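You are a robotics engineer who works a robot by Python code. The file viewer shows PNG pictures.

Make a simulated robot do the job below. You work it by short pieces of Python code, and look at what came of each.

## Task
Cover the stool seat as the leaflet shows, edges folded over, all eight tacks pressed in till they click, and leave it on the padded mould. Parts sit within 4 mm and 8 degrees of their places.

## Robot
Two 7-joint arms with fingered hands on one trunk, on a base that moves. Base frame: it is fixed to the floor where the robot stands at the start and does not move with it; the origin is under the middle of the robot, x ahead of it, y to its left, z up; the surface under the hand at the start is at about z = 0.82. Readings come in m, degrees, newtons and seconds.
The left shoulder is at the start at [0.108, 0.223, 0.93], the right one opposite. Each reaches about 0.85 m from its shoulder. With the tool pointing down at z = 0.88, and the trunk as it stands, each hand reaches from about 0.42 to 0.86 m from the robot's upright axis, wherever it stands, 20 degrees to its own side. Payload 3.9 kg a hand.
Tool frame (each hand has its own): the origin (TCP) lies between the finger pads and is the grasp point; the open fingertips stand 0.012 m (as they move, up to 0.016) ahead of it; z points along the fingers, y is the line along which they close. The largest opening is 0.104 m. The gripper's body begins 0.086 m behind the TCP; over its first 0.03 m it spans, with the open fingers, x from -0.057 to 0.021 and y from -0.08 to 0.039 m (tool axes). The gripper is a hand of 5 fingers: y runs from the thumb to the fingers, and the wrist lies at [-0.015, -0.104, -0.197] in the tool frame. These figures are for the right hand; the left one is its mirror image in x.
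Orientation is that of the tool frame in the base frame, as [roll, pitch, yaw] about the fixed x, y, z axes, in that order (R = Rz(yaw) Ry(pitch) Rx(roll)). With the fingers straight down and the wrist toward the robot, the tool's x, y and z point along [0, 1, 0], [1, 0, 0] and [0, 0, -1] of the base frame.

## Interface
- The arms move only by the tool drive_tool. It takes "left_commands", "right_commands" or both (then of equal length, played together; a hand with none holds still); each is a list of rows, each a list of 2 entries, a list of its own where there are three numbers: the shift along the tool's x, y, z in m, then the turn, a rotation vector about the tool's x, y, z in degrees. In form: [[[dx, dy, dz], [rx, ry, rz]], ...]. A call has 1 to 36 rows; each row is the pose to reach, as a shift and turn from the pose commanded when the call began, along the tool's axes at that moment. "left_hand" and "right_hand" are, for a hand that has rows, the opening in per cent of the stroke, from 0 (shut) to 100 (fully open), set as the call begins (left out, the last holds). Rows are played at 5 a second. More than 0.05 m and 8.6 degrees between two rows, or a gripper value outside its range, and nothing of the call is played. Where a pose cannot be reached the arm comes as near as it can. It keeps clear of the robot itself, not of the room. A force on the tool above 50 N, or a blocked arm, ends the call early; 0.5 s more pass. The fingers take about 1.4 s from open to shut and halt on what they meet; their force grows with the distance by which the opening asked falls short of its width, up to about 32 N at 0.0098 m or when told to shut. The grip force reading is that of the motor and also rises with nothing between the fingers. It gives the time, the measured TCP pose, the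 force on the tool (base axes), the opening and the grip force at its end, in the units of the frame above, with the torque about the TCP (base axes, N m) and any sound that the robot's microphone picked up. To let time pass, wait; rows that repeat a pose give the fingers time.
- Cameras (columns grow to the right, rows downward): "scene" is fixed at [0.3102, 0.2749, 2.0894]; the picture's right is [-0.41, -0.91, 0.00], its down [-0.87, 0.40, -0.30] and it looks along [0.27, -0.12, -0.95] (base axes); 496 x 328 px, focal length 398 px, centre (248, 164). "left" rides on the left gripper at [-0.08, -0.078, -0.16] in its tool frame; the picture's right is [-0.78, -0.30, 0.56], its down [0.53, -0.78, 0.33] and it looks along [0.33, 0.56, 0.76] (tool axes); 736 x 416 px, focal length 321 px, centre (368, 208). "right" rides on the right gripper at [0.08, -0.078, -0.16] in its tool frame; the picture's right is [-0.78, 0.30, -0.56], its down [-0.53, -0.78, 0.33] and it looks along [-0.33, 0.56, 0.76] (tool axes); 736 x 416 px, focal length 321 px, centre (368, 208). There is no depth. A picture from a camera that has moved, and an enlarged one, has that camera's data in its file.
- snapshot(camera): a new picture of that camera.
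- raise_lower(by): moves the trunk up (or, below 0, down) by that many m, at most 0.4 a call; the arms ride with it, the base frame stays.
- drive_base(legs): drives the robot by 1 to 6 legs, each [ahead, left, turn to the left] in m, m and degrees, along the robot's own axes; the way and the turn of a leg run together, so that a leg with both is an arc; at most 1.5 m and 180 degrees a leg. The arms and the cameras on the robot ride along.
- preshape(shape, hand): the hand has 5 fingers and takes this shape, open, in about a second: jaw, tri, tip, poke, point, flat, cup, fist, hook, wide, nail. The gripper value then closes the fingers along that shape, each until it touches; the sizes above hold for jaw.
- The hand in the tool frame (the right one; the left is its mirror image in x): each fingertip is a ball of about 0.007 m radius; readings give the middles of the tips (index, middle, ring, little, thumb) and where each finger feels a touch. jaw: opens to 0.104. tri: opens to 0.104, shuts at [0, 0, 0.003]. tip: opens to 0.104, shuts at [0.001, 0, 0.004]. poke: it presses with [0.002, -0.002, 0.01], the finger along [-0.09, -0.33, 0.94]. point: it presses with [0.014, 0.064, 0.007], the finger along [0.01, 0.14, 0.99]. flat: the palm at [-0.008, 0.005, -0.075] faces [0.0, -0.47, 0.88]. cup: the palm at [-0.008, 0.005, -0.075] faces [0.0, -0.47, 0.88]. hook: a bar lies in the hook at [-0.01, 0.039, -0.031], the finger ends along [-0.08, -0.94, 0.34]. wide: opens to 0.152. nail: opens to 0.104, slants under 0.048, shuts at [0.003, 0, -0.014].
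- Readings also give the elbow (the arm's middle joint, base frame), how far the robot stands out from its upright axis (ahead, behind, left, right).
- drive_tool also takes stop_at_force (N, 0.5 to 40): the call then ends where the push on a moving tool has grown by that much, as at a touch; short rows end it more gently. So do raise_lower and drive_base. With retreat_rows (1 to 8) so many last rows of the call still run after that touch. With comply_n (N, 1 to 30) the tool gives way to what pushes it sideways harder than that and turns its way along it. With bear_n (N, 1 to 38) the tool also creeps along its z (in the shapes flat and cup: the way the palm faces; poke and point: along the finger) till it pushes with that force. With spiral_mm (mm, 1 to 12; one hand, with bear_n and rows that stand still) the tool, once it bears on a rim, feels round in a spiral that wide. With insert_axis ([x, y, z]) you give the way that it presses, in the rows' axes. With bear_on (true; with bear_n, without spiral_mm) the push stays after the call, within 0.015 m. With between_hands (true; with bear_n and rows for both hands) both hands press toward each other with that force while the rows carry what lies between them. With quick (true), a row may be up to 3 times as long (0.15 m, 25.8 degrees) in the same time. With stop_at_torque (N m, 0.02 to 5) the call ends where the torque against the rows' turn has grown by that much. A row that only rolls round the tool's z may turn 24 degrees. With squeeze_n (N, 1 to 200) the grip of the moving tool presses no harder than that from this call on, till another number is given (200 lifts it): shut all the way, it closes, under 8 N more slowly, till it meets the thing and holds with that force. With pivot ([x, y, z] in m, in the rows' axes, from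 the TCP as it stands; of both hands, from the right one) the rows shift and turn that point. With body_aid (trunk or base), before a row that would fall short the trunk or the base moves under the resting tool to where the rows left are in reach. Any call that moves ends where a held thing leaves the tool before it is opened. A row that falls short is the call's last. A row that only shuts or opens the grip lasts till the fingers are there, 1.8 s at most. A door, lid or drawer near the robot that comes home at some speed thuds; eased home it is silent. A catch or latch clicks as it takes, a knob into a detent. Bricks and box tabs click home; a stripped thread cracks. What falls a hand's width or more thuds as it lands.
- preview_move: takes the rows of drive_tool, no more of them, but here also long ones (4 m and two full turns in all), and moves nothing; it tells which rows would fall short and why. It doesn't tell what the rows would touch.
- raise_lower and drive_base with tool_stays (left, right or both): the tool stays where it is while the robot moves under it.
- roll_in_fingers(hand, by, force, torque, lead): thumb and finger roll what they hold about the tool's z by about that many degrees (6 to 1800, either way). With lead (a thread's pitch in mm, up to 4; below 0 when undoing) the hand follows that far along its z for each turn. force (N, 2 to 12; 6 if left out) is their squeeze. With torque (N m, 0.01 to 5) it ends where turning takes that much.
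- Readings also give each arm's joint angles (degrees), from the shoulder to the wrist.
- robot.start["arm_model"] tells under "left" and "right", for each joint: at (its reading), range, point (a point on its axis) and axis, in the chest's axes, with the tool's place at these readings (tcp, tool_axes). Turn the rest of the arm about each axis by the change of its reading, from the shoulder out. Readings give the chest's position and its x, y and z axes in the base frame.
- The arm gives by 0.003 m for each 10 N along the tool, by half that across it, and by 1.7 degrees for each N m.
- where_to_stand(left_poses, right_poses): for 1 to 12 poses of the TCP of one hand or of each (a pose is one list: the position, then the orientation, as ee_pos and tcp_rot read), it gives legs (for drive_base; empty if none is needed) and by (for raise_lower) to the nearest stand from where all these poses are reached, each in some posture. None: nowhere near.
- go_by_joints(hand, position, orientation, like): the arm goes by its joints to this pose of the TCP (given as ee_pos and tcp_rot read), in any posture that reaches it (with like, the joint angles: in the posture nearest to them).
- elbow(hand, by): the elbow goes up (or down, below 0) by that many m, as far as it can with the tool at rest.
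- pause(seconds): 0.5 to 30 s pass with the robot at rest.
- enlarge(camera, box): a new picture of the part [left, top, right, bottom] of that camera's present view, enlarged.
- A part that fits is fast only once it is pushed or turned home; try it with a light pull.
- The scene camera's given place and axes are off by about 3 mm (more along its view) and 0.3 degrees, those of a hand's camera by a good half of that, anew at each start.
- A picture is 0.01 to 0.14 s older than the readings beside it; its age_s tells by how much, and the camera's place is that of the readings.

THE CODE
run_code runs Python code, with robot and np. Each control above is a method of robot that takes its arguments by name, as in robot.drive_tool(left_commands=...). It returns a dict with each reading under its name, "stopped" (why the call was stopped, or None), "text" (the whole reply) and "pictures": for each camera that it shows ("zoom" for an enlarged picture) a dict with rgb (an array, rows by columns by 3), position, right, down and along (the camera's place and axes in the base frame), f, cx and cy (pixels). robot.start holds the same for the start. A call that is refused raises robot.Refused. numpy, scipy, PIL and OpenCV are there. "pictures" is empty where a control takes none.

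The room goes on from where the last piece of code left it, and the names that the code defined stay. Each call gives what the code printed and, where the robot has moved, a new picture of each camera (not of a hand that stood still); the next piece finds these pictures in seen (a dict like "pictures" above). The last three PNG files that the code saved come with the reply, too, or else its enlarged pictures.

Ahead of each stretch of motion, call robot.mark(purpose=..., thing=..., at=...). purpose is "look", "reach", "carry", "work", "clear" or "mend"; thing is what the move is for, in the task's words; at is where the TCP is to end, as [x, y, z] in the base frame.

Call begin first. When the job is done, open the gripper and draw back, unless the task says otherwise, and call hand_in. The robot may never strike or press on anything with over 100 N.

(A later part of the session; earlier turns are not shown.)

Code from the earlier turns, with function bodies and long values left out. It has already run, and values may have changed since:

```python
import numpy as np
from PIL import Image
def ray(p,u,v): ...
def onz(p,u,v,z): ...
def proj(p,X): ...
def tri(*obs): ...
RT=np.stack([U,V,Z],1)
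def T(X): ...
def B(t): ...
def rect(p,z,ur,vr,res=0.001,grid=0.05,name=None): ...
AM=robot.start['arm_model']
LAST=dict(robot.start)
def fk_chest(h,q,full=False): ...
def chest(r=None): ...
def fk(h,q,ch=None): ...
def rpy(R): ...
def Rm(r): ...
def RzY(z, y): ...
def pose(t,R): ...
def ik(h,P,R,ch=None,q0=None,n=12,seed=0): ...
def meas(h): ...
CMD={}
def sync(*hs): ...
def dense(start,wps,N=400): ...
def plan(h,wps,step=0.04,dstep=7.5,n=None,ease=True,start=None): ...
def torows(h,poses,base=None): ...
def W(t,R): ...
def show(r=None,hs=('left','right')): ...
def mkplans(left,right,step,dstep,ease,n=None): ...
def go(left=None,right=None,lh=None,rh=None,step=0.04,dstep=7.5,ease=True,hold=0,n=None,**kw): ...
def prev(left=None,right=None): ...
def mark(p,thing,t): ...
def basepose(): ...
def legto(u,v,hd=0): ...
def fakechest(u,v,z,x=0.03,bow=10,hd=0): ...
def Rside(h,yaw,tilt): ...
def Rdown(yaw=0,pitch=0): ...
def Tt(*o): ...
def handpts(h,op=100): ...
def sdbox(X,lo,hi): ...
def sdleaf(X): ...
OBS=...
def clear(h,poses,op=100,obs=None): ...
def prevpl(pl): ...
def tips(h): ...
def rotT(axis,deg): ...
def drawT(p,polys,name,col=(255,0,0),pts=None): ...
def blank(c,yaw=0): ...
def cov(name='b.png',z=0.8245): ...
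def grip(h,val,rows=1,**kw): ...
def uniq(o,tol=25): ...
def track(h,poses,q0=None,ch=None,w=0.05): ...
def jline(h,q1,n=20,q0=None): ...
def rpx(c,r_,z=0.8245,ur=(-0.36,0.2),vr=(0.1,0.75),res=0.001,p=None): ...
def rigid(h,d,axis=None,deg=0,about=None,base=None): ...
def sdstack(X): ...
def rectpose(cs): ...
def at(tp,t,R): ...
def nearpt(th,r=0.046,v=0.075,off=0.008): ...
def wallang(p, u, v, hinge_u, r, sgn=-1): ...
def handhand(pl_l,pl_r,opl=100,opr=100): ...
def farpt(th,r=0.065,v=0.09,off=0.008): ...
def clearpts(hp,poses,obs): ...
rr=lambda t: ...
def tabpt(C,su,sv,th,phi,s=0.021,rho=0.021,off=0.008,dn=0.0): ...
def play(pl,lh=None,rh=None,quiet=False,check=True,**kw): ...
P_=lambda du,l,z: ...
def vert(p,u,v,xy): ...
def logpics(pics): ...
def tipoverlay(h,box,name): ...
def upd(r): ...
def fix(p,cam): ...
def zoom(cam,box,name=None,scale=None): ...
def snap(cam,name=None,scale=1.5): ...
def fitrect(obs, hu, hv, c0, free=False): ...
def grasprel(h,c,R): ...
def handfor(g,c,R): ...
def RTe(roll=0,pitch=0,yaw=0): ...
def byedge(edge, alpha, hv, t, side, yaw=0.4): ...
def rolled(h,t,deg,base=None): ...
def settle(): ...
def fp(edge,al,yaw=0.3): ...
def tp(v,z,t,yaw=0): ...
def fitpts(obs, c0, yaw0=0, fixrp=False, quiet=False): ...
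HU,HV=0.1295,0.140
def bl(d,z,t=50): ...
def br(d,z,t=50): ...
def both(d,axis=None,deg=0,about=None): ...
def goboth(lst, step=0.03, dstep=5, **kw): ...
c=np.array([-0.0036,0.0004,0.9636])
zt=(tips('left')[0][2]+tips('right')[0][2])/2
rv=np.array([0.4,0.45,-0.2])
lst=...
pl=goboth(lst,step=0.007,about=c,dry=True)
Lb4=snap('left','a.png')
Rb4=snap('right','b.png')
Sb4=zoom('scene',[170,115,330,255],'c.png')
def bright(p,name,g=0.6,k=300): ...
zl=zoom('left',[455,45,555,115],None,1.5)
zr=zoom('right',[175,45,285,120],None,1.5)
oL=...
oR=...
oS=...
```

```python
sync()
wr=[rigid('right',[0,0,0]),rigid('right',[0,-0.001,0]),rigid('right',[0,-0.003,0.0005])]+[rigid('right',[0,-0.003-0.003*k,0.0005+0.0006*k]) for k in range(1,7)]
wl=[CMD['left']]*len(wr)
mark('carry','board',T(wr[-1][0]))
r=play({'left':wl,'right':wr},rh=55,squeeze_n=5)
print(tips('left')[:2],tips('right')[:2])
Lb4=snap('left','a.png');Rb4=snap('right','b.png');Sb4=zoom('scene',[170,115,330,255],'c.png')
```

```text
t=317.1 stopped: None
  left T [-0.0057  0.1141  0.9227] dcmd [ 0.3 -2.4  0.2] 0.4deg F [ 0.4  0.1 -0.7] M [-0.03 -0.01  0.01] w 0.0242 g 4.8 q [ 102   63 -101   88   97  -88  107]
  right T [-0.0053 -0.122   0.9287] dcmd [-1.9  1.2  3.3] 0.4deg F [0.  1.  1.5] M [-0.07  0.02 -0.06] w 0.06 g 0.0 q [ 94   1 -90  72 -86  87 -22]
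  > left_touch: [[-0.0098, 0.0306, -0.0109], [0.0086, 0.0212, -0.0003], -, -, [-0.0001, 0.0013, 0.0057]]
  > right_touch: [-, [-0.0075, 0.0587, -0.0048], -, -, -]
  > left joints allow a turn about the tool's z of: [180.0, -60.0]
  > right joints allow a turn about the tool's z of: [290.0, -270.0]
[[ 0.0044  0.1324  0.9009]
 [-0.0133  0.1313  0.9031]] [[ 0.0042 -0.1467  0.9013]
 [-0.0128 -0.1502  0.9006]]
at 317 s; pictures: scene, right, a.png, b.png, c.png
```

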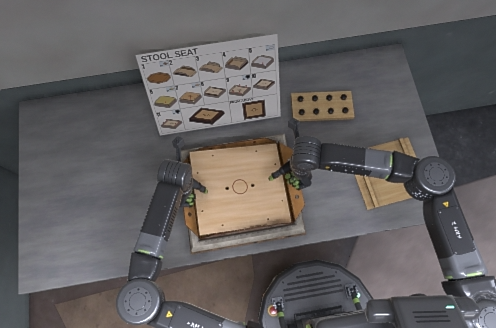

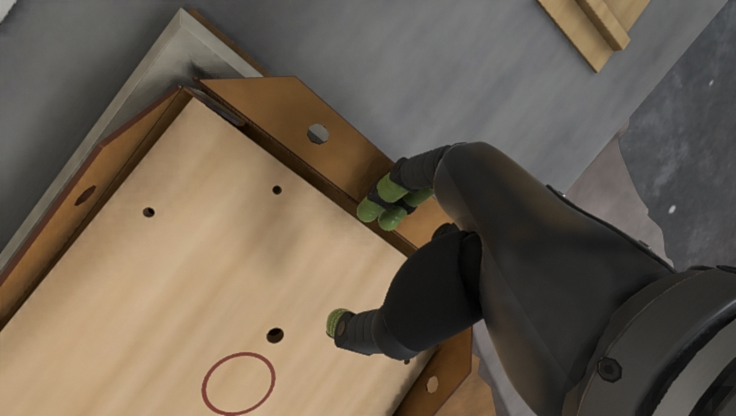

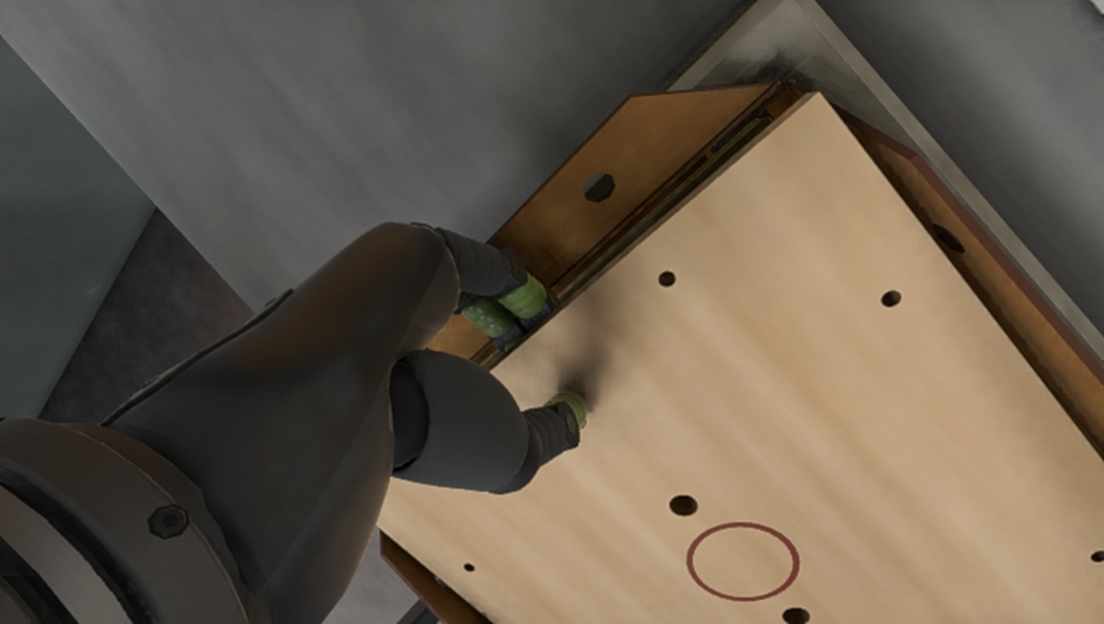

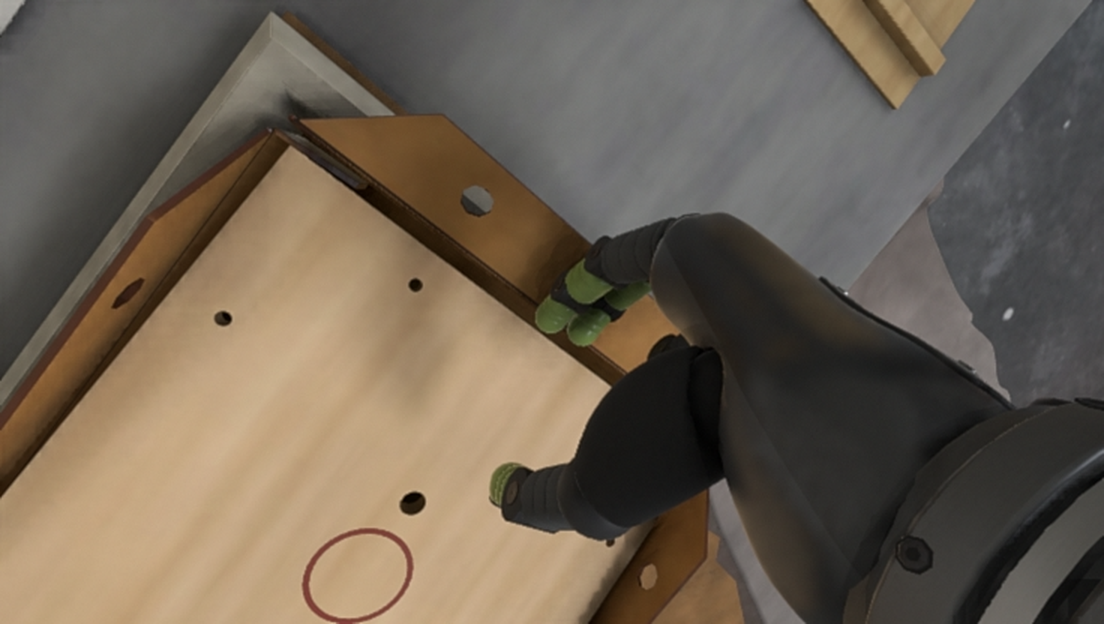

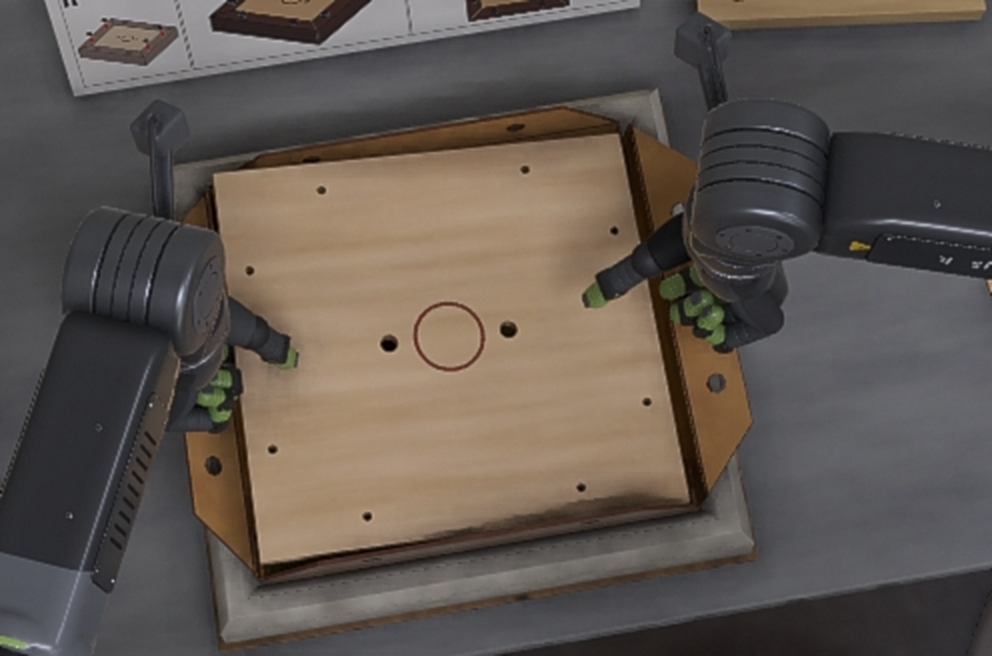

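```python
zr=zoom('right',[165,70,275,145],None,1.5);bright(zr,'a.png',0.8,270)
z3=zoom('scene',[265,205,305,235],None);bright(z3,'b.png',0.8,270)
zl=zoom('left',[455,45,555,115],None,1.5);bright(zl,'c.png')
oL=[(Lb4,818,92,(HU,HV)),(Lb4,667,279,(0.06,0.124)),(Lb4,891,298,(0.11,0.07)),(Lb4,683,505,(0,0.04)),(Lb4,469,567,(-0.11,0.07))]
oR=[(Rb4,290,146,(HU,-HV)),(Rb4,415,285,(0.06,-0.124)),(Rb4,223,318,(0.11,-0.07)),(Rb4,412,503,(0,-0.04)),(Rb4,610,542,(-0.11,-0.07))]
for o in(oL,oR):
    c,R=fitpts(o,[0,0,0.9],0);print(c+R@[0,HV,0],c+R@[0,-HV,0])
```

```text
centre [-0.0035  0.0017  0.8993] rpy [ 9.07  0.13 -0.48] res [ 0.2 -0.3 -0.  -0.3 -0.4  0.4  0.1  0.1  0.1  0. ]
[-0.0023  0.14    0.9213] [-0.0047 -0.1365  0.8772]
centre [-0.0057  0.0034  0.8998] rpy [ 8.24  0.59 -0.17] res [ 0.1 -0.2 -0.2 -0.3  0.2  0.4  0.  -0.  -0.1  0.1]
[-0.0051  0.1419  0.9199] [-0.0063 -0.1352  0.8798]
at 317 s; pictures: a.png, b.png, c.png
```

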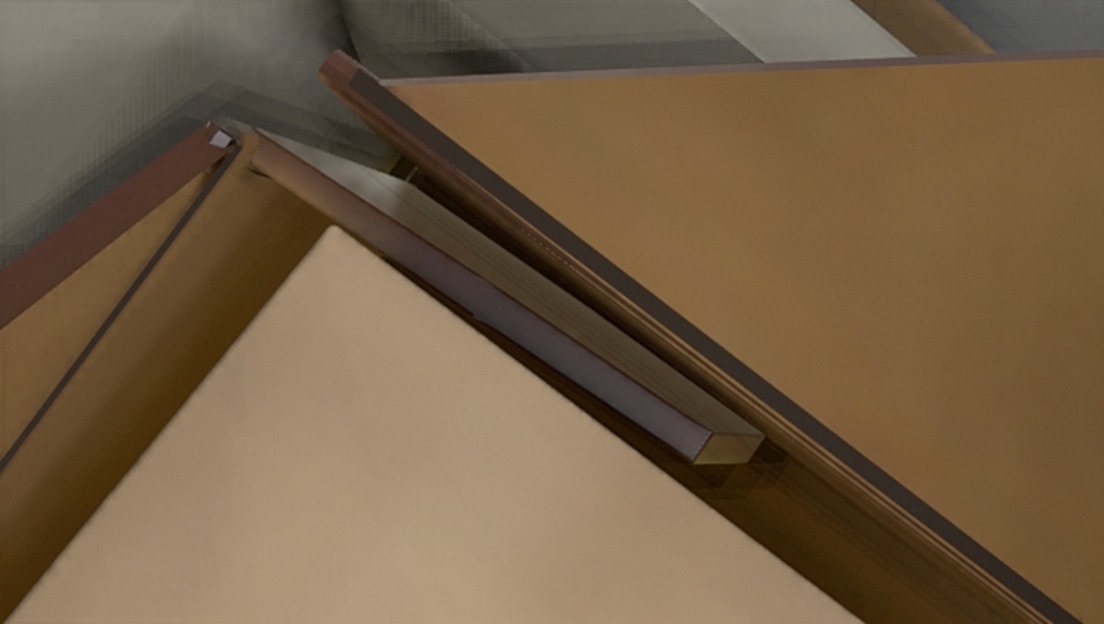

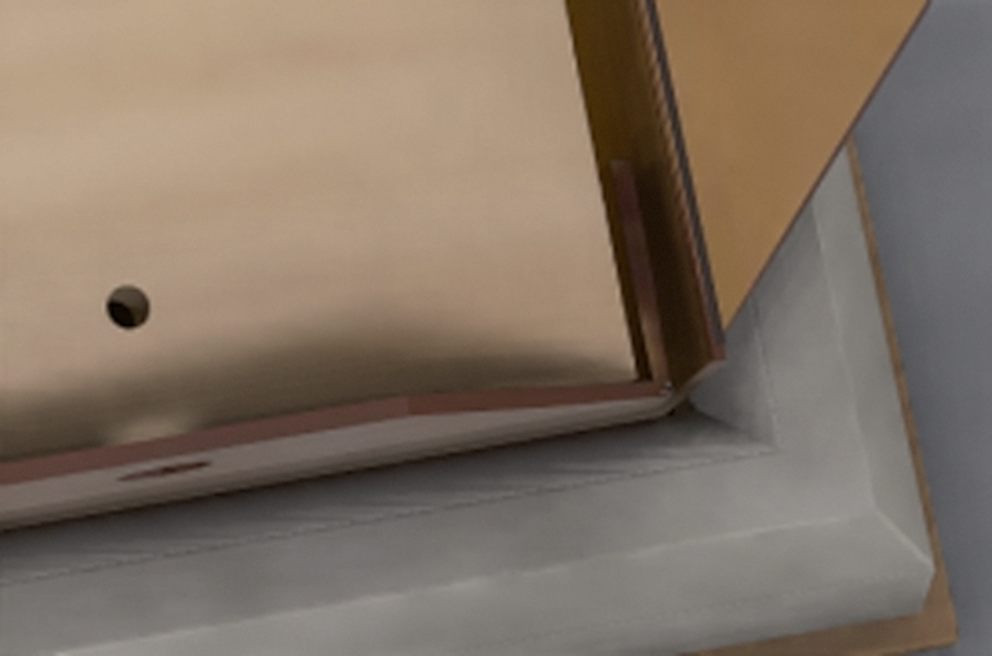

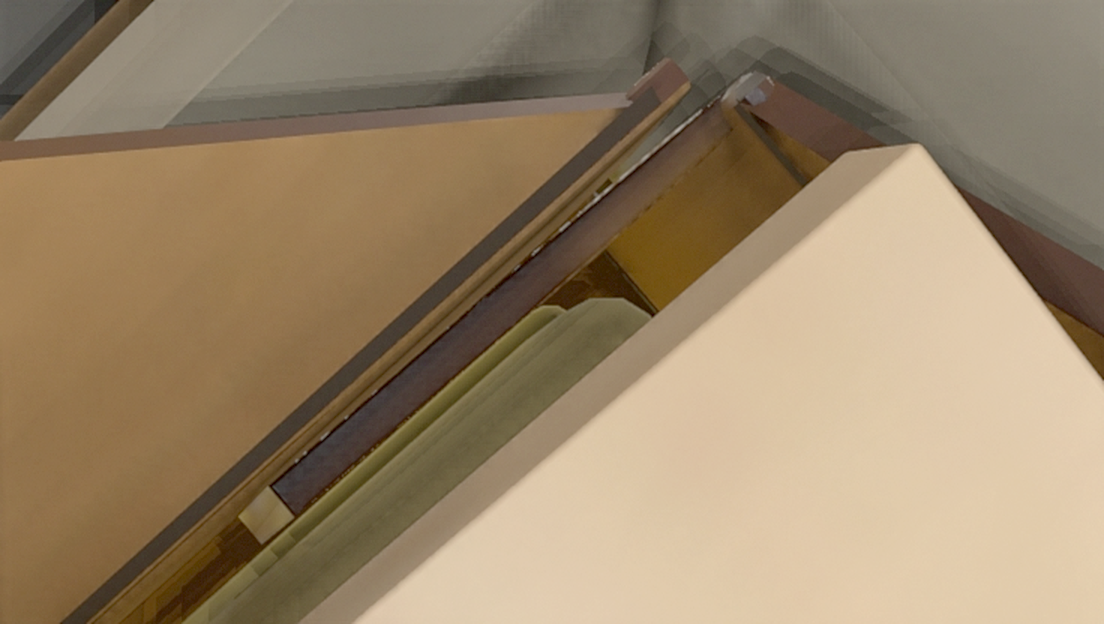

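```python
sync('left')
wl=[rigid('left',[0.0005,-0.0005,-0.002]),rigid('left',[0.001,-0.0005,-0.003]),rigid('left',[0.001,0.001,-0.002])]+[rigid('left',[0.001,0.001+0.003*k,-0.002+0.0008*k]) for k in range(1,8)]
mark('carry','board',T(wl[-1][0]))
r=play({'left':wl},lh=55)
print(tips('left')[:2])
Lb4=snap('left','a.png');Rb4=snap('right','b.png');Sb4=zoom('scene',[170,115,330,255],'c.png')
```

```text
t=320.5 stopped: None
  left T [-0.0043  0.1364  0.9275] dcmd [0.4 0.3 1.2] 0.2deg F [-0.  -0.2  2.1] M [0.05 0.   0.  ] w 0.0621 g 0.1 q [ 102   64 -100   85   97  -89  104]
  > left_touch: [-, [0.0076, 0.0605, -0.0052], -, -, -]
  > right_touch: [-, [-0.0074, 0.0591, -0.0054], -, -, -]
  > left joints allow a turn about the tool's z of: [170.0, -60.0]
[[ 0.0064  0.1599  0.9012]
 [-0.01    0.1683  0.8978]]
at 320 s; pictures: scene, left, a.png, b.png, c.png
```

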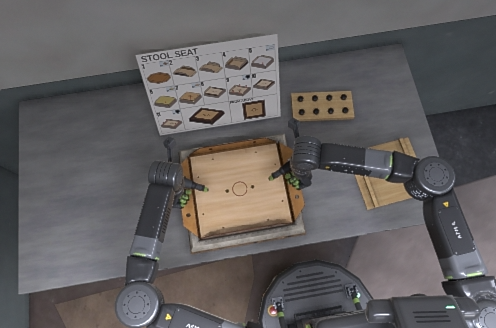

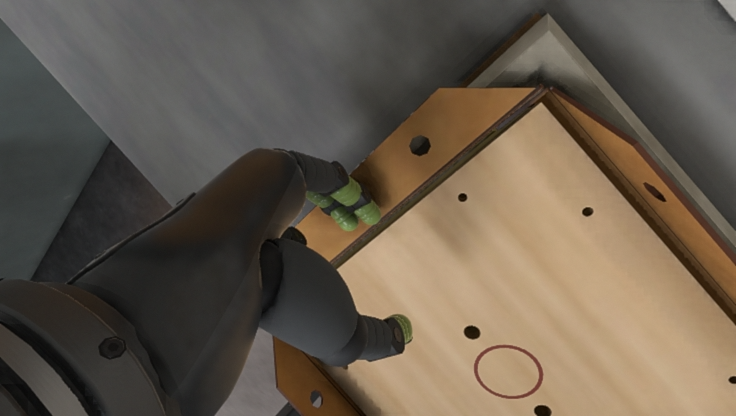

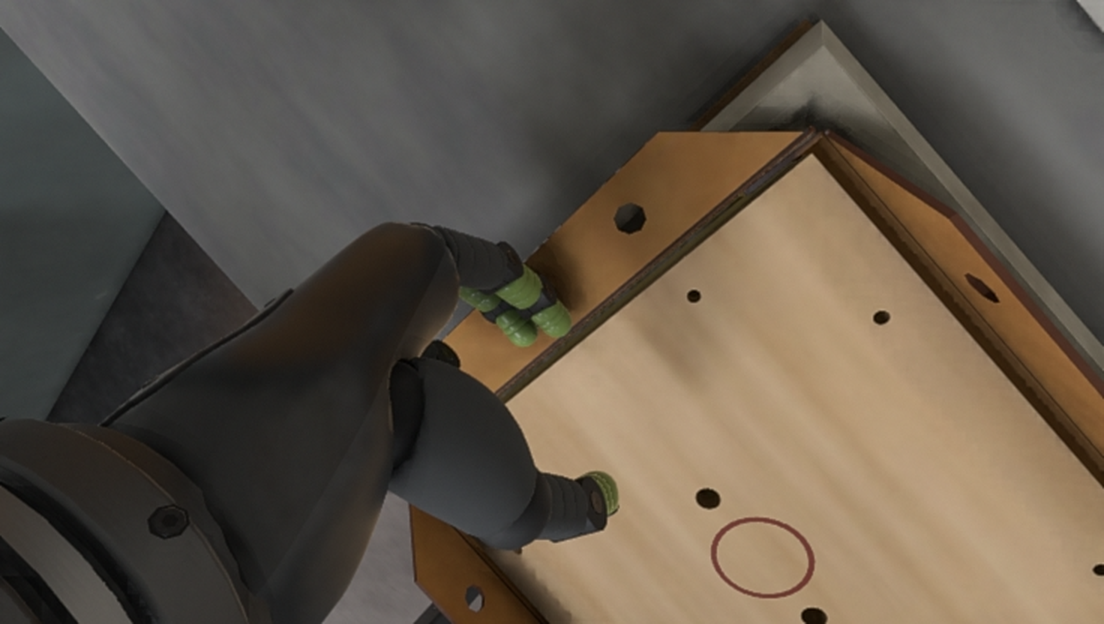

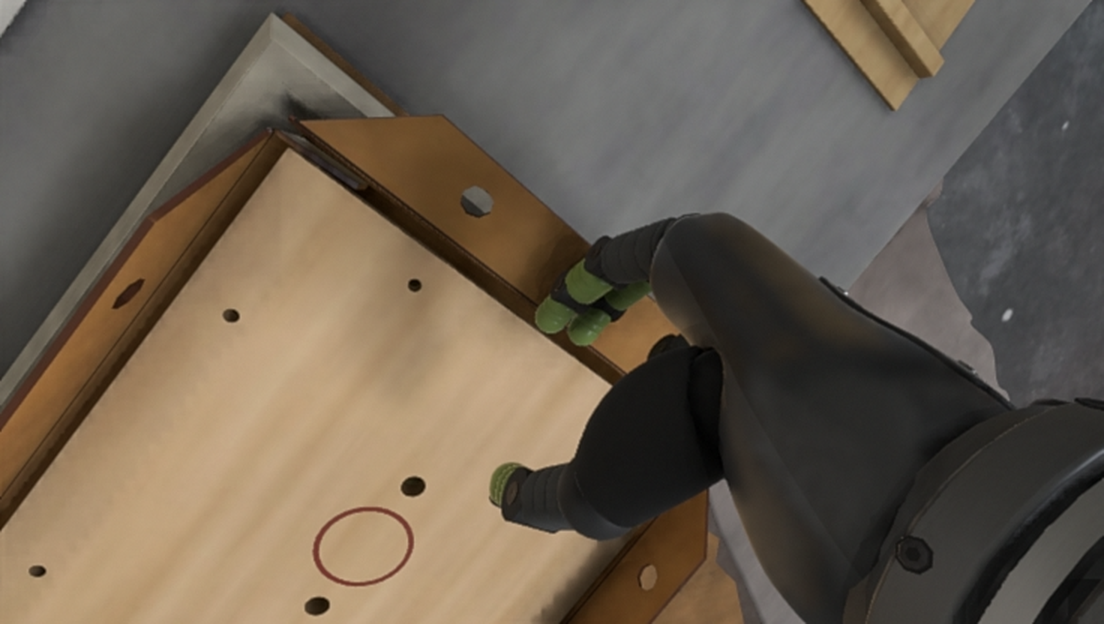

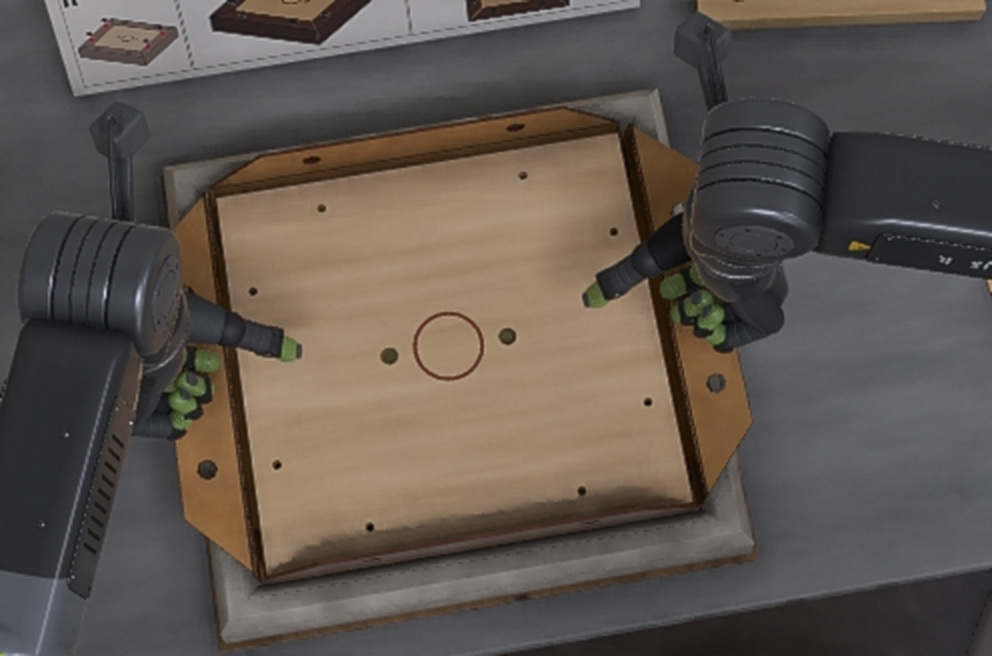

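```python
oL=[(Lb4,813,154,(HU,HV)),(Lb4,693,296,(0.06,0.124)),(Lb4,881,317,(0.11,0.07)),(Lb4,707,498,(0,0.04)),(Lb4,813,616,(0,-0.04)),(Lb4,1100,570,(0.11,-0.07))]
oR=[(Rb4,288,148,(HU,-HV)),(Rb4,414,285,(0.06,-0.124)),(Rb4,231,315,(0.11,-0.07)),(Rb4,413,486,(0,-0.04)),(Rb4,317,605,(0,0.04)),(Rb4,37,571,(0.11,0.07))]
oS=[(Sb4,321,208,(.11,.07)),(Sb4,522,175,(.11,-.07)),(Sb4,370,527,(-.11,.07)),(Sb4,581,491,(-.11,-.07)),(Sb4,252,291,(.06,.124)),(Sb4,277,465,(-.06,.124)),(Sb4,613,232,(.06,-.124)),(Sb4,647,402,(-.06,-.124))]
for o in(oL,oR,oS): fitpts(o,[0,0,0.88],0);fitpts(o,[0,0,0.88],0,True)
zl=zoom('left',[480,70,590,145],None,1.5);bright(zl,'a.png',0.8,280)
z4=zoom('scene',[190,215,230,245],None);bright(z4,'b.png',0.8,280)
Zt2=zoom('scene',[285,85,365,130],'c.png')
```

```text
centre [-0.0045  0.0028  0.8786] rpy [ 0.35 -0.32  0.03] res [-0.5 -0.5  0.4 -0.2 -0.   0.6  0.3  0.  -0.  -0.  -0.1  0.1]
centre [-0.0045  0.0027  0.8785] rpy [ 0.   -0.   -0.04] res [-0.5 -0.4  0.6 -0.4 -0.2  0.4  0.4 -0.1  0.1  0.3 -0.2  0.1  0.  -0. ]
centre [-0.0052  0.0057  0.88  ] rpy [-0.13 -0.25  0.25] res [ 0.1 -0.4  0.  -0.2  0.1  0.4 -0.3 -0.1 -0.3 -0.   0.2  0.1]
centre [-0.0052  0.0057  0.8801] rpy [-0.   -0.    0.29] res [ 0.1 -0.4 -0.1 -0.3  0.2  0.3 -0.3 -0.  -0.3  0.3  0.3  0.1 -0.  -0. ]
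centre [-0.0015  0.0012  0.8762] rpy [ 0.23 -1.44  0.3 ] res [-0.2  0.   0.1  0.2 -0.1 -0.1  0.  -0.3  0.1 -0.1  0.   0.3 -0.  -0.3  0.   0.4]
centre [-0.002   0.0013  0.8791] rpy [ 0.   -0.    0.26] res [-0.2  0.5  0.2  0.6 -0.5 -0.4  0.3 -0.7  0.   0.1 -0.5  0.   0.2 -0.3  0.4  0.1  0.  -0. ]
at 320 s; pictures: a.png, b.png, c.png
```

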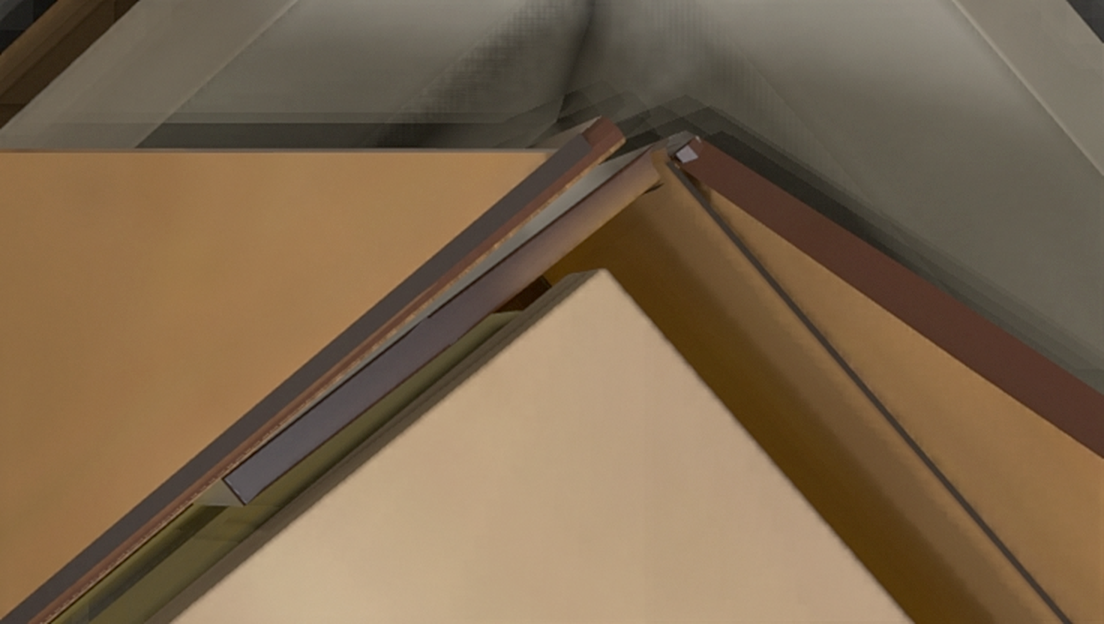

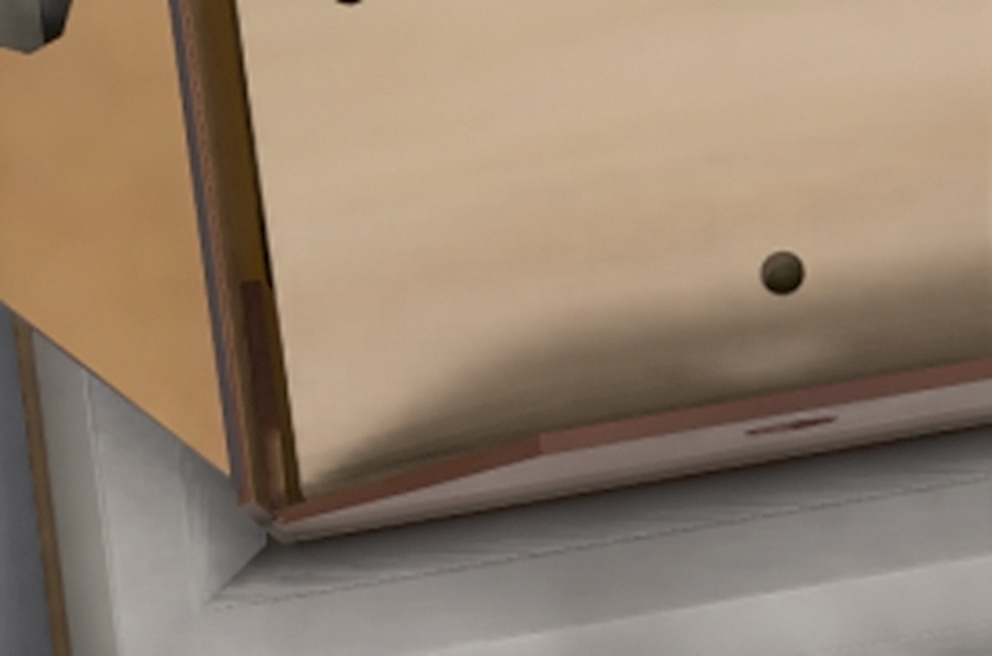

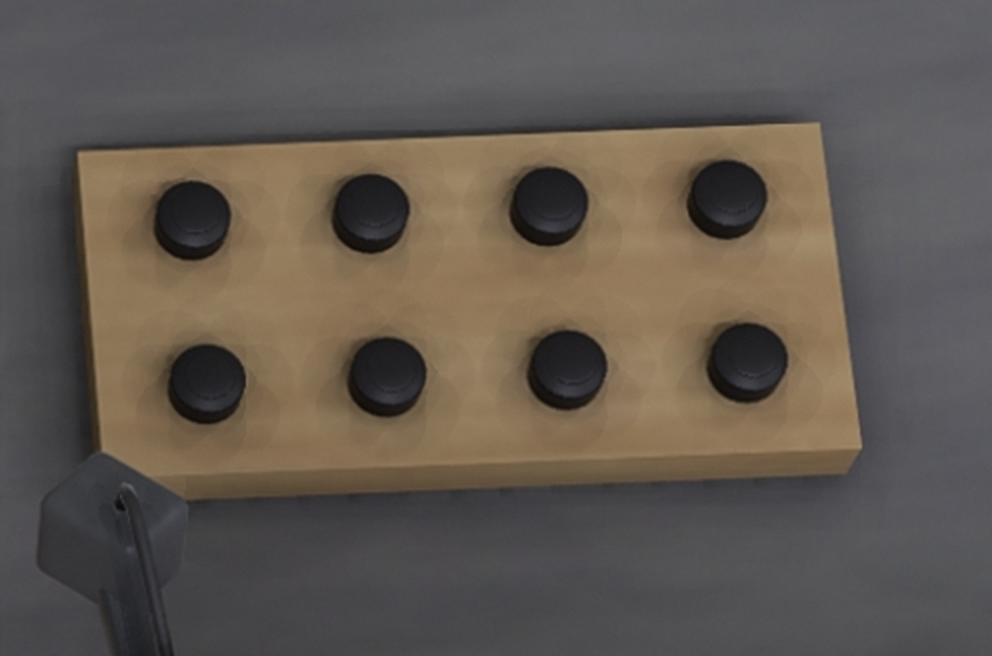

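```python
px=[(192,214),(371,207),(549,200),(727,193),(207,378),(387,371),(568,363),(748,357)]
TK=np.array([T(onz(Zt2,*p,0.852)) for p in px]);print(TK)
print(np.linalg.norm(np.diff(TK[:4],axis=0),axis=1),np.linalg.norm(TK[:4]-TK[4:],axis=1))
print('holder',[T(onz(Zt2,*p,0.843)) for p in[(78,152),(820,122),(862,449)]])
print('head dia',np.linalg.norm(onz(Zt2,333,211,0.85)-onz(Zt2,409,208,0.85)))
c0,Rc0=chest();bp=basepose();print(bp,T(c0))
def chat(u,v,dz=0): return (c0+RT@np.array([u-bp[0],v-bp[1],dz]),Rc0)
def margin(h,t,R,ch,q0):
    s=track(h,[W(t,R)]*3,q0=q0,ch=ch,w=0.01)[-1];rg=np.array(AM[h]['range'])
    return s[0],np.minimum(s[1]-rg[:,0],rg[:,1]-s[1]),s[1]
qR=[65,48,-54,85,-61,65,-14]
import time;t_=time.time()
print(margin('right',[0.1,-0.07,0.9],Rdown(10,0),chat(-0.5,-0.1),qR),time.time()-t_)
```

```text
[[ 0.2867 -0.2563  0.852 ]
 [ 0.2806 -0.3057  0.852 ]
 [ 0.2745 -0.355   0.852 ]
 [ 0.2684 -0.4043  0.852 ]
 [ 0.2372 -0.2502  0.852 ]
 [ 0.2311 -0.2994  0.852 ]
 [ 0.2252 -0.349   0.852 ]
 [ 0.2188 -0.3982  0.852 ]]
[0.0499 0.0496 0.0497] [0.0499 0.0499 0.0496 0.05  ]
holder [array([ 0.3151, -0.2307,  0.843 ]), array([ 0.2898, -0.4385,  0.843 ]), array([ 0.1904, -0.4256,  0.843 ])]
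head dia 0.02120833813190576
(np.float64(-0.49095925548406455), np.float64(-0.2496937218756506), 0.5999999999999996) [-0.4926 -0.2444  1.1466]
(np.float64(0.000254582677774199), array([73.7173, 34.3683, 44.7157, 67.1133, 45.0425, 54.3237, 59.5039]), array([  96.2827,   11.3683, -102.2843,   76.8867, -118.9575,   60.6763, -112.4961])) 0.2893044948577881
at 320 s; pictures: none, as the robot has not moved
```

```python
qR=[70,45,-60,85,-60,65,-20];qL=[65,48,-54,85,61,-65,14]
def rep(h,name,t,Rs_,ch):
    out=[]
    for lab,R in Rs_:
        e,m,q=margin(h,t,R,ch,qR if h=='right' else qL)
        out.append('%s:%s'%(lab,'X%.0f'%e if e>1 else '%.0f(q%d)'%(m.min(),m.argmin()+1)))
    print('  ',h,name,' '.join(out))
for (u,v,dz) in[(-0.49,-0.15,0),(-0.51,-0.12,-0.04),(-0.47,-0.15,0.03)]:
    ch=chat(u,v,dz);print(u,v,dz)
    Y=[(str(y),Rdown(y,0)) for y in(-15,15,45,75)]
    rep('right','tack far-right',[0.268,-0.404,0.86],Y,ch)
    rep('right','tack far-left',[0.287,-0.256,0.86],Y,ch)
    for n,t in[('FL',(0.108,0.073)),('NR',(-0.113,-0.066)),('NL',(-0.113,0.073)),('Lf',(0.057,0.127)),('Ln',(-0.063,0.127)),('Rn',(-0.063,-0.12))]:
        rep('right',n,[*t,0.90],Y,ch)
    Y=[(str(y),Rdown(y,15)) for y in(-15,-45,-75,-100)]
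    for n,t in[('far',(0.105,0.10)),('near',(-0.11,0.10)),('right n',(-0.08,-0.11)),('right f',(0.08,-0.11)),('left n',(-0.08,0.125))]:
        rep('left',n,[*t,0.895],Y,ch)
```

```text
-0.49 -0.15 0
   right tack far-right -15:18(q4) 15:X24 45:X30 75:X62
   right tack far-left -15:X19 15:X22 45:X38 75:X67
   right FL -15:X31 15:X5 45:1(q2) 75:X14
   right NR -15:17(q2) 15:27(q4) 45:26(q4) 75:6(q3)
   right NL -15:X6 15:7(q2) 45:16(q2) 75:0(q2)
   right Lf -15:X49 15:X20 45:X5 75:X14
   right Ln -15:X36 15:X3 45:7(q2) 75:0(q7)
   right Rn -15:29(q2) 15:28(q4) 45:29(q4) 75:3(q3)
   left far -15:45(q4) -45:60(q6) -75:36(q6) -100:X4
   left near -15:1(q4) -45:14(q4) -75:31(q4) -100:34(q6)
   left right n -15:10(q4) -45:14(q4) -75:28(q4) -100:43(q4)
   left right f -15:42(q4) -45:49(q4) -75:49(q2) -100:33(q6)
   left left n -15:8(q4) -45:22(q4) -75:39(q4) -100:30(q6)
-0.51 -0.12 -0.04
   right tack far-right -15:X9 15:X37 45:X44 75:X76
   right tack far-left -15:X26 15:X32 45:X47 75:X77
   right FL -15:X21 15:2(q2) 45:5(q2) 75:X13
   right NR -15:24(q2) 15:25(q4) 45:26(q4) 75:4(q3)
   right NL -15:2(q2) 15:13(q2) 45:22(q2) 75:7(q2)
   right Lf -15:X35 15:X7 45:2(q2) 75:X8
   right Ln -15:X18 15:4(q2) 45:12(q2) 75:6(q2)
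   right Rn -15:32(q6) 15:27(q4) 45:30(q4) 75:8(q3)
   left far -15:47(q4) -45:58(q6) -75:35(q6) -100:X9
   left near -15:1(q4) -45:13(q4) -75:30(q4) -100:33(q6)
   left right n -15:15(q4) -45:18(q4) -75:32(q4) -100:45(q6)
   left right f -15:46(q6) -45:51(q2) -75:44(q2) -100:31(q6)
   left left n -15:8(q4) -45:21(q4) -75:39(q4) -100:29(q6)
-0.47 -0.15 0.03
   right tack far-right -15:33(q4) 15:X17 45:X21 75:X53
   right tack far-left -15:X9 15:X12 45:X28 75:X58
   right FL -15:X26 15:0(q2) 45:6(q2) 75:X6
   right NR -15:16(q2) 15:25(q4) 45:24(q4) 75:21(q3)
   right NL -15:X7 15:6(q2) 45:16(q2) 75:18(q2)
   right Lf -15:X46 15:X16 45:0(q2) 75:X7
   right Ln -15:X36 15:X3 45:7(q2) 75:X6
   right Rn -15:27(q2) 15:25(q4) 45:27(q4) 75:2(q3)
   left far -15:42(q4) -45:57(q4) -75:39(q6) -100:16(q6)
   left near -15:0(q4) -45:13(q4) -75:29(q4) -100:37(q6)
   left right n -15:9(q4) -45:12(q4) -75:25(q4) -100:40(q4)
   left right f -15:39(q4) -45:46(q4) -75:51(q2) -100:36(q6)
   left left n -15:6(q4) -45:20(q4) -75:37(q4) -100:33(q6)
at 320 s; pictures: none, as the robot has not moved
```

```python
def chat(u,v,hd,dz=0):
    Q=rotT([0,0,1],hd-bp[2]);b0=B([bp[0],bp[1],0]);b1=B([u,v,0])
    return (b1+Q@(c0-b0)+[0,0,dz],Q@Rc0)
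def margin(h,t,R,ch,q0):
    s=track(h,[W(t,R)]*2,q0=q0,ch=ch,w=0.01)[-1];rg=np.array(AM[h]['range'])
    return s[0],np.minimum(s[1]-rg[:,0],rg[:,1]-s[1]),s[1]
for (u,v,hd) in[(-0.49,-0.15,15),(-0.49,-0.12,22)]:
    ch=chat(u,v,hd);print(u,v,hd)
    Y=[(str(y),Rdown(y,0)) for y in(-15,10,35,60)]
    rep('right','tack far-right',[0.268,-0.404,0.86],Y,ch)
    rep('right','tack far-left',[0.287,-0.256,0.86],Y,ch)
    for n,t in[('FL',(0.108,0.073)),('NR',(-0.113,-0.066)),('NL',(-0.113,0.073)),('Lf',(0.057,0.127)),('Ln',(-0.063,0.127)),('Rn',(-0.063,-0.12))]:
        rep('right',n,[*t,0.90],Y,ch)
    Y=[(str(y),Rdown(y,15)) for y in(-15,-45,-75)]
    for n,t in[('far',(0.105,0.10)),('near',(-0.11,0.10)),('right n',(-0.08,-0.11)),('right f',(0.08,-0.11)),('left n',(-0.08,0.125))]:
        rep('left',n,[*t,0.895],Y,ch)
```

```text
-0.49 -0.15 15
   right tack far-right -15:46(q7) 10:5(q7) 35:X47 60:X15
   right tack far-left -15:40(q4) 10:19(q7) 35:X30 60:X17
   right FL -15:10(q2) 10:20(q2) 35:27(q2) 60:29(q2)
   right NR -15:23(q6) 10:18(q4) 35:15(q4) 60:18(q4)
   right NL -15:10(q2) 10:17(q2) 35:26(q2) 60:35(q2)
   right Lf -15:0(q2) 10:12(q2) 35:19(q2) 60:23(q2)
   right Ln -15:3(q2) 10:12(q2) 35:20(q2) 60:26(q2)
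   right Rn -15:23(q4) 10:17(q4) 35:16(q4) 60:21(q4)
   left far -15:55(q2) -45:52(q2) -75:15(q4)
   left near -15:11(q4) -45:24(q4) -75:42(q4)
   left right n -15:20(q4) -45:26(q4) -75:41(q4)
   left right f -15:34(q2) -45:37(q2) -75:28(q2)
   left left n -15:18(q4) -45:33(q4) -75:40(q6)
-0.49 -0.12 22
   right tack far-right -15:45(q7) 10:4(q7) 35:X48 60:X7
   right tack far-left -15:44(q5) 10:24(q7) 35:X26 60:X2
   right FL -15:28(q2) 10:37(q2) 35:43(q2) 60:45(q2)
   right NR -15:15(q4) 10:8(q4) 35:6(q4) 60:8(q4)
   right NL -15:20(q2) 10:28(q2) 35:29(q4) 60:29(q4)
   right Lf -15:19(q2) 10:28(q2) 35:35(q2) 60:39(q2)
   right Ln -15:16(q2) 10:24(q2) 35:33(q2) 60:40(q2)
   right Rn -15:13(q4) 10:8(q4) 35:8(q4) 60:13(q4)
   left far -15:43(q2) -45:38(q2) -75:X11
   left near -15:15(q4) -45:28(q4) -75:44(q6)
   left right n -15:28(q4) -45:33(q4) -75:38(q2)
   left right f -15:21(q2) -45:24(q2) -75:13(q2)
   left left n -15:22(q4) -45:36(q4) -75:41(q6)
at 320 s; pictures: none, as the robot has not moved
```

```python
sync()
RfL=Rdown(-40,-5);RnR=Rdown(5,6)
iLt=np.array([-0.0094,0.0305,0.004]);thR=np.array([0,-0.031,0.003])
wl=[rigid('left',[0,-0.004,0.03]),W([0.03,0.13,0.99],Rside('left',0,70)),W([0.09,0.10,0.995],Rdown(20,0)),at(iLt,[0.158,0.035,0.96],RfL)]
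wr=[rigid('right',[0,0.004,0.03]),W([-0.04,-0.11,0.99],Rside('right',0,70)),W([-0.09,-0.06,0.99],Rdown(-30,3)),at(thR,[-0.162,-0.02,0.96],RnR)]
pl=mkplans(wl,wr,0.04,7.5,True);prevpl(pl)
for h in pl: clear(h,pl[h],50,{k:OBS[k] for k in('leaflet','mould')});print([np.round(q) for _,q in track(h,pl[h])][-1])
handhand(pl['left'],pl['right'],50,50)
```

```text
right hand would fall short: row 16 (row 16: joint 2, 6 at its end (1 is at the shoulder); short by 0.009 m and 6.0 degrees; another posture of the arm reaches the last pose; with body_aid the robot looks for a place from which the rows are in reach)
left 23 {'leaflet': (0.1034, 22, [0.046, 0.048, -0.035]), 'mould': (0.0465, 0, [-0.006, 0.033, 0.004])}
[ 93.  43. -82.  59. 100. -68. -27.]
right 23 {'leaflet': (0.2506, 0, [0.01, 0.048, -0.035]), 'mould': (0.0431, 0, [0.006, 0.033, 0.004])}
[ 110.  -22.  -99.   90. -115.   88.  -70.]
hand-hand (-0.0066, 11, [0.015, -0.104, -0.197], [0.085, -0.085, -0.17])
at 320 s; pictures: scene
```

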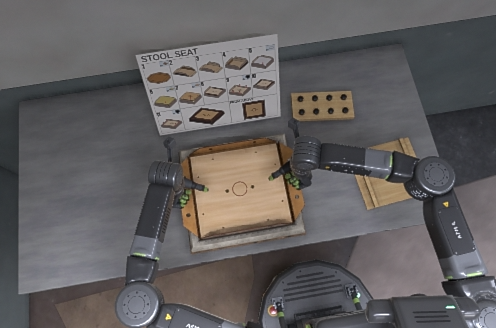

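```python
wl=[rigid('left',[0,-0.004,0.03]),W([0.02,0.17,0.985],Rdown(65,-22)),W([0.08,0.19,1.0],Rdown(0,0))]
wr=[rigid('right',[0,0.004,0.03]),W([-0.02,-0.16,0.985],Rdown(-65,-22)),W([-0.07,-0.18,1.0],Rdown(-5,3))]
pl=mkplans(wl,wr,0.04,7.5,True);prevpl(pl)
for h in pl: clear(h,pl[h],50,{k:OBS[k] for k in('leaflet','box')});print([np.round(q) for _,q in track(h,pl[h])][-1])
handhand(pl['left'],pl['right'],50,50)
print(np.round(CMD['left'][1].T@RT,2),np.round(Rdown(65,-22).T@RT,2))
```

```text
every row is in reach
left 15 {'leaflet': (0.1898, 14, [-0.006, 0.033, 0.004]), 'box': (-0.0055, 0, [-0.006, 0.033, 0.004])}
[101.  67. -90.  83.  81. -62.  18.]
right 15 {'leaflet': (0.2526, 0, [0.01, 0.048, -0.035]), 'box': (-0.0046, 0, [0.006, 0.033, 0.004])}
[ 122.    4. -106.  109. -106.   82.  -67.]
hand-hand (0.1411, 8, [-0.085, -0.085, -0.17], [0.085, -0.085, -0.17])
[[-0.99  0.11  0.04]
 [ 0.06  0.76 -0.64]
 [-0.1  -0.64 -0.77]] [[-0.91  0.42  0.  ]
 [ 0.39  0.84 -0.37]
 [-0.16 -0.34 -0.93]]
at 320 s; pictures: scene
```

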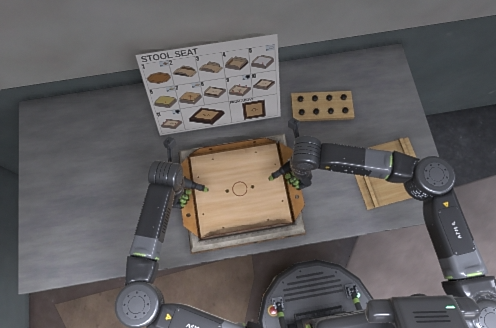

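```python
wr=[rigid('right',[0,0.004,0.03]),W([-0.015,-0.155,0.985],Rdown(-65,-22)),W([-0.04,-0.16,0.99],Rdown(-8,3))]
wl=[rigid('left',[0,-0.004,0.03]),W([0.02,0.17,0.985],Rdown(65,-22)),W([0.07,0.19,0.99],Rdown(0,0))]
pl=mkplans(wl,wr,0.04,7.5,True);handhand(pl['left'],pl['right'],50,50)
mark('clear','board',[-0.04,-0.16,0.99])
r=play(pl,lh=45,rh=45,quiet=True)
mark('reach','near and far flaps',[-0.04,-0.16,0.99])
r=upd(robot.drive_base(legs=[legto(-0.49,-0.15,15)],tool_stays='both'));show(r);print(basepose());sync()
Sb5=zoom('scene',[170,115,330,255],'c.png')
```

```text
hand-hand (0.1167, 9, [-0.085, -0.085, -0.17], [0.085, -0.085, -0.17])
t=326.9 stopped: None
  left T [0.0696 0.1887 0.989 ] dcmd [-0.4 -1.3 -1. ] 0.3deg F [0.7 0.6 0.1] M [0.01 0.01 0.  ] w 0.0473 g 0.1 q [ 107   40 -100   84   79  -58   35]
  right T [-0.0394 -0.1611  0.9878] dcmd [ 0.6 -1.1 -2.2] 0.4deg F [ 0.3 -0.7  1. ] M [-0.02  0.01  0.02] w 0.0468 g 0.0 q [ 116   35 -104  129 -113   94  -65]
(np.float64(-0.4867171484586408), np.float64(-0.1557963069592385), 15.0)
at 327 s; pictures: scene, right, left, c.png
```

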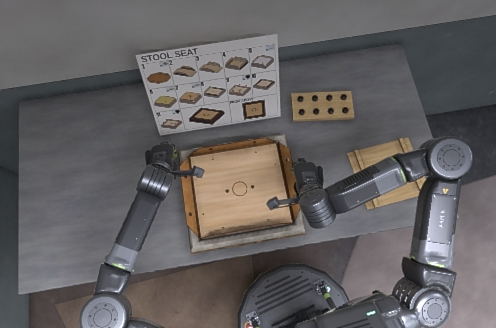

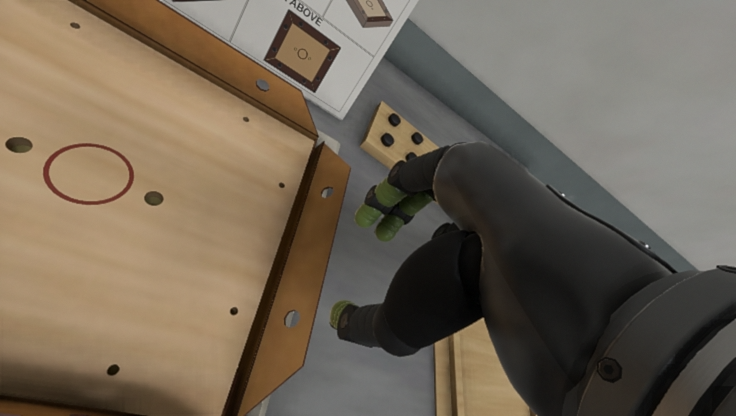

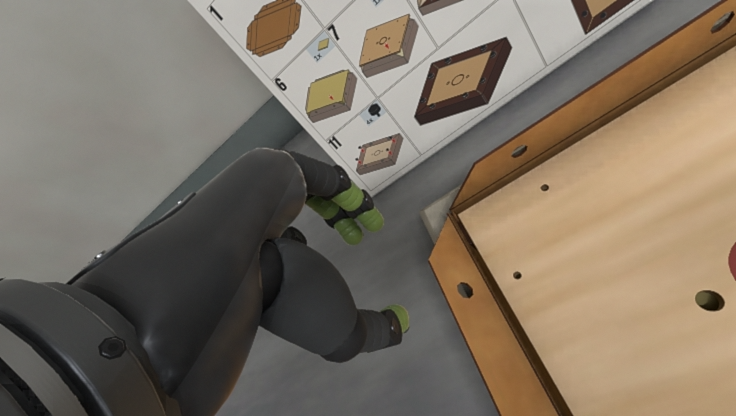

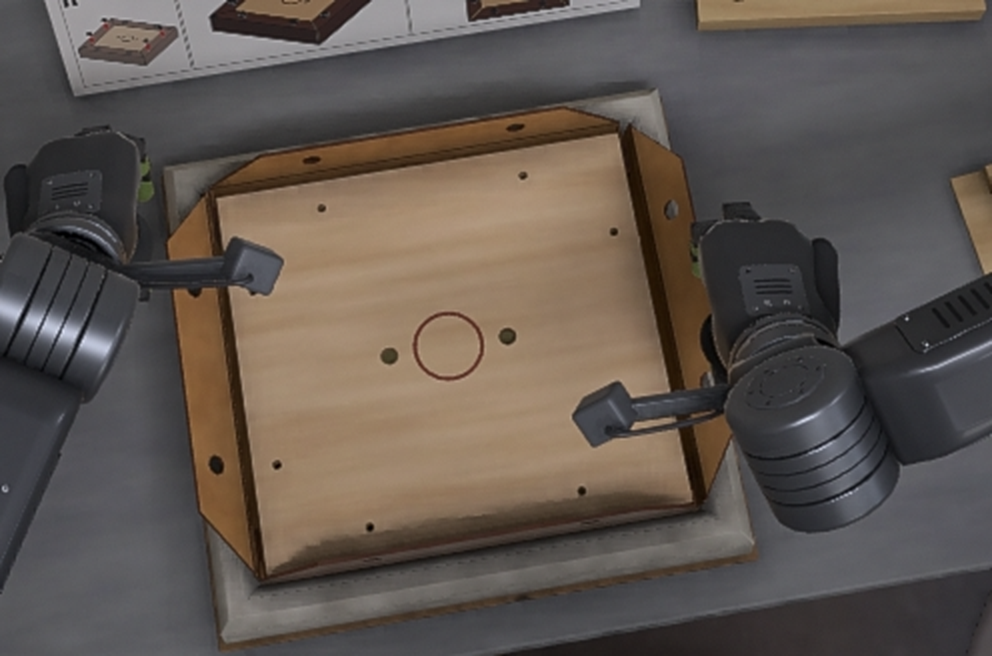

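```python
c0,Rc0=chest();bp=basepose()
def arc(side,v,th,s,press=0,hu=None):
    # side +1 far, -1 near ; returns ball centre
    t=np.radians(th);H=np.array([hu,0.8815]);w=0.0092
    p=H+s*np.array([-side*np.sin(t),np.cos(t)])+w*np.array([side*np.cos(t),np.sin(t)])
    return [p[0],v,p[1]-press]
wl=[W([0.11,0.12,0.985],Rdown(-20,-3)),at(iLt,[0.158,0.035,0.95],RfL),at(iLt,[0.153,0.035,0.918],RfL)]
wr=[W([-0.09,-0.09,0.985],Rdown(0,3)),at(thR,[-0.163,-0.02,0.95],RnR),at(thR,[-0.158,-0.02,0.918],RnR)]
fl=[at(iLt,arc(1,0.035,th,s,p,hu),RfL) for th,s,p,hu in[(-3,0.031,0,0.131),(15,0.031,0,0.1305),(35,0.030,0,0.130),(55,0.029,0,0.129),(75,0.028,0,0.1285),(90,0.027,0.003,0.128)]]
fr=[at(thR,arc(-1,-0.02,th,s,p,hu),RnR) for th,s,p,hu in[(-3,0.031,0,-0.137),(15,0.031,0,-0.1365),(35,0.030,0,-0.136),(55,0.029,0,-0.135),(75,0.028,0,-0.1345),(90,0.027,0.003,-0.134)]]
pl=mkplans(wl+fl,wr+fr,0.03,7.5,True);prevpl(pl)
for h in pl: clear(h,pl[h],45,{k:OBS[k] for k in('leaflet',)});print([np.round(q) for _,q in track(h,pl[h])][::4])
handhand(pl['left'],pl['right'],45,45)
print(LAST['left_elbow'],LAST['right_elbow'],T(LAST['left_elbow']),T(LAST['right_elbow']))
```

```text
every row is in reach
left 11 {'leaflet': (0.0925, 6, [0.046, 0.047, -0.035])}
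[array([105.,  37., -98.,  79.,  83., -58.,  28.]), array([ 97.,  17., -87.,  53.,  96., -63., -10.]), array([ 90.,  20., -85.,  62.,  93., -61., -16.])]
right 11 {'leaflet': (0.2821, 10, [-0.046, 0.047, -0.035])}
[array([ 117.,   32., -104.,  127., -112.,   94.,  -65.]), array([ 119.,   12., -104.,  123., -109.,   92.,  -56.]), array([ 114.,    5., -113.,  116., -118.,   85.,  -54.])]
hand-hand (0.0645, 10, [-0.085, -0.085, -0.17], [0.003, 0.018, -0.088])
[0.3716, 0.5675, 1.1928] [0.3713, -0.2454, 1.2398] [-0.3178  0.3238  1.1928] [-0.1077 -0.4615  1.2398]
at 327 s; pictures: scene
```

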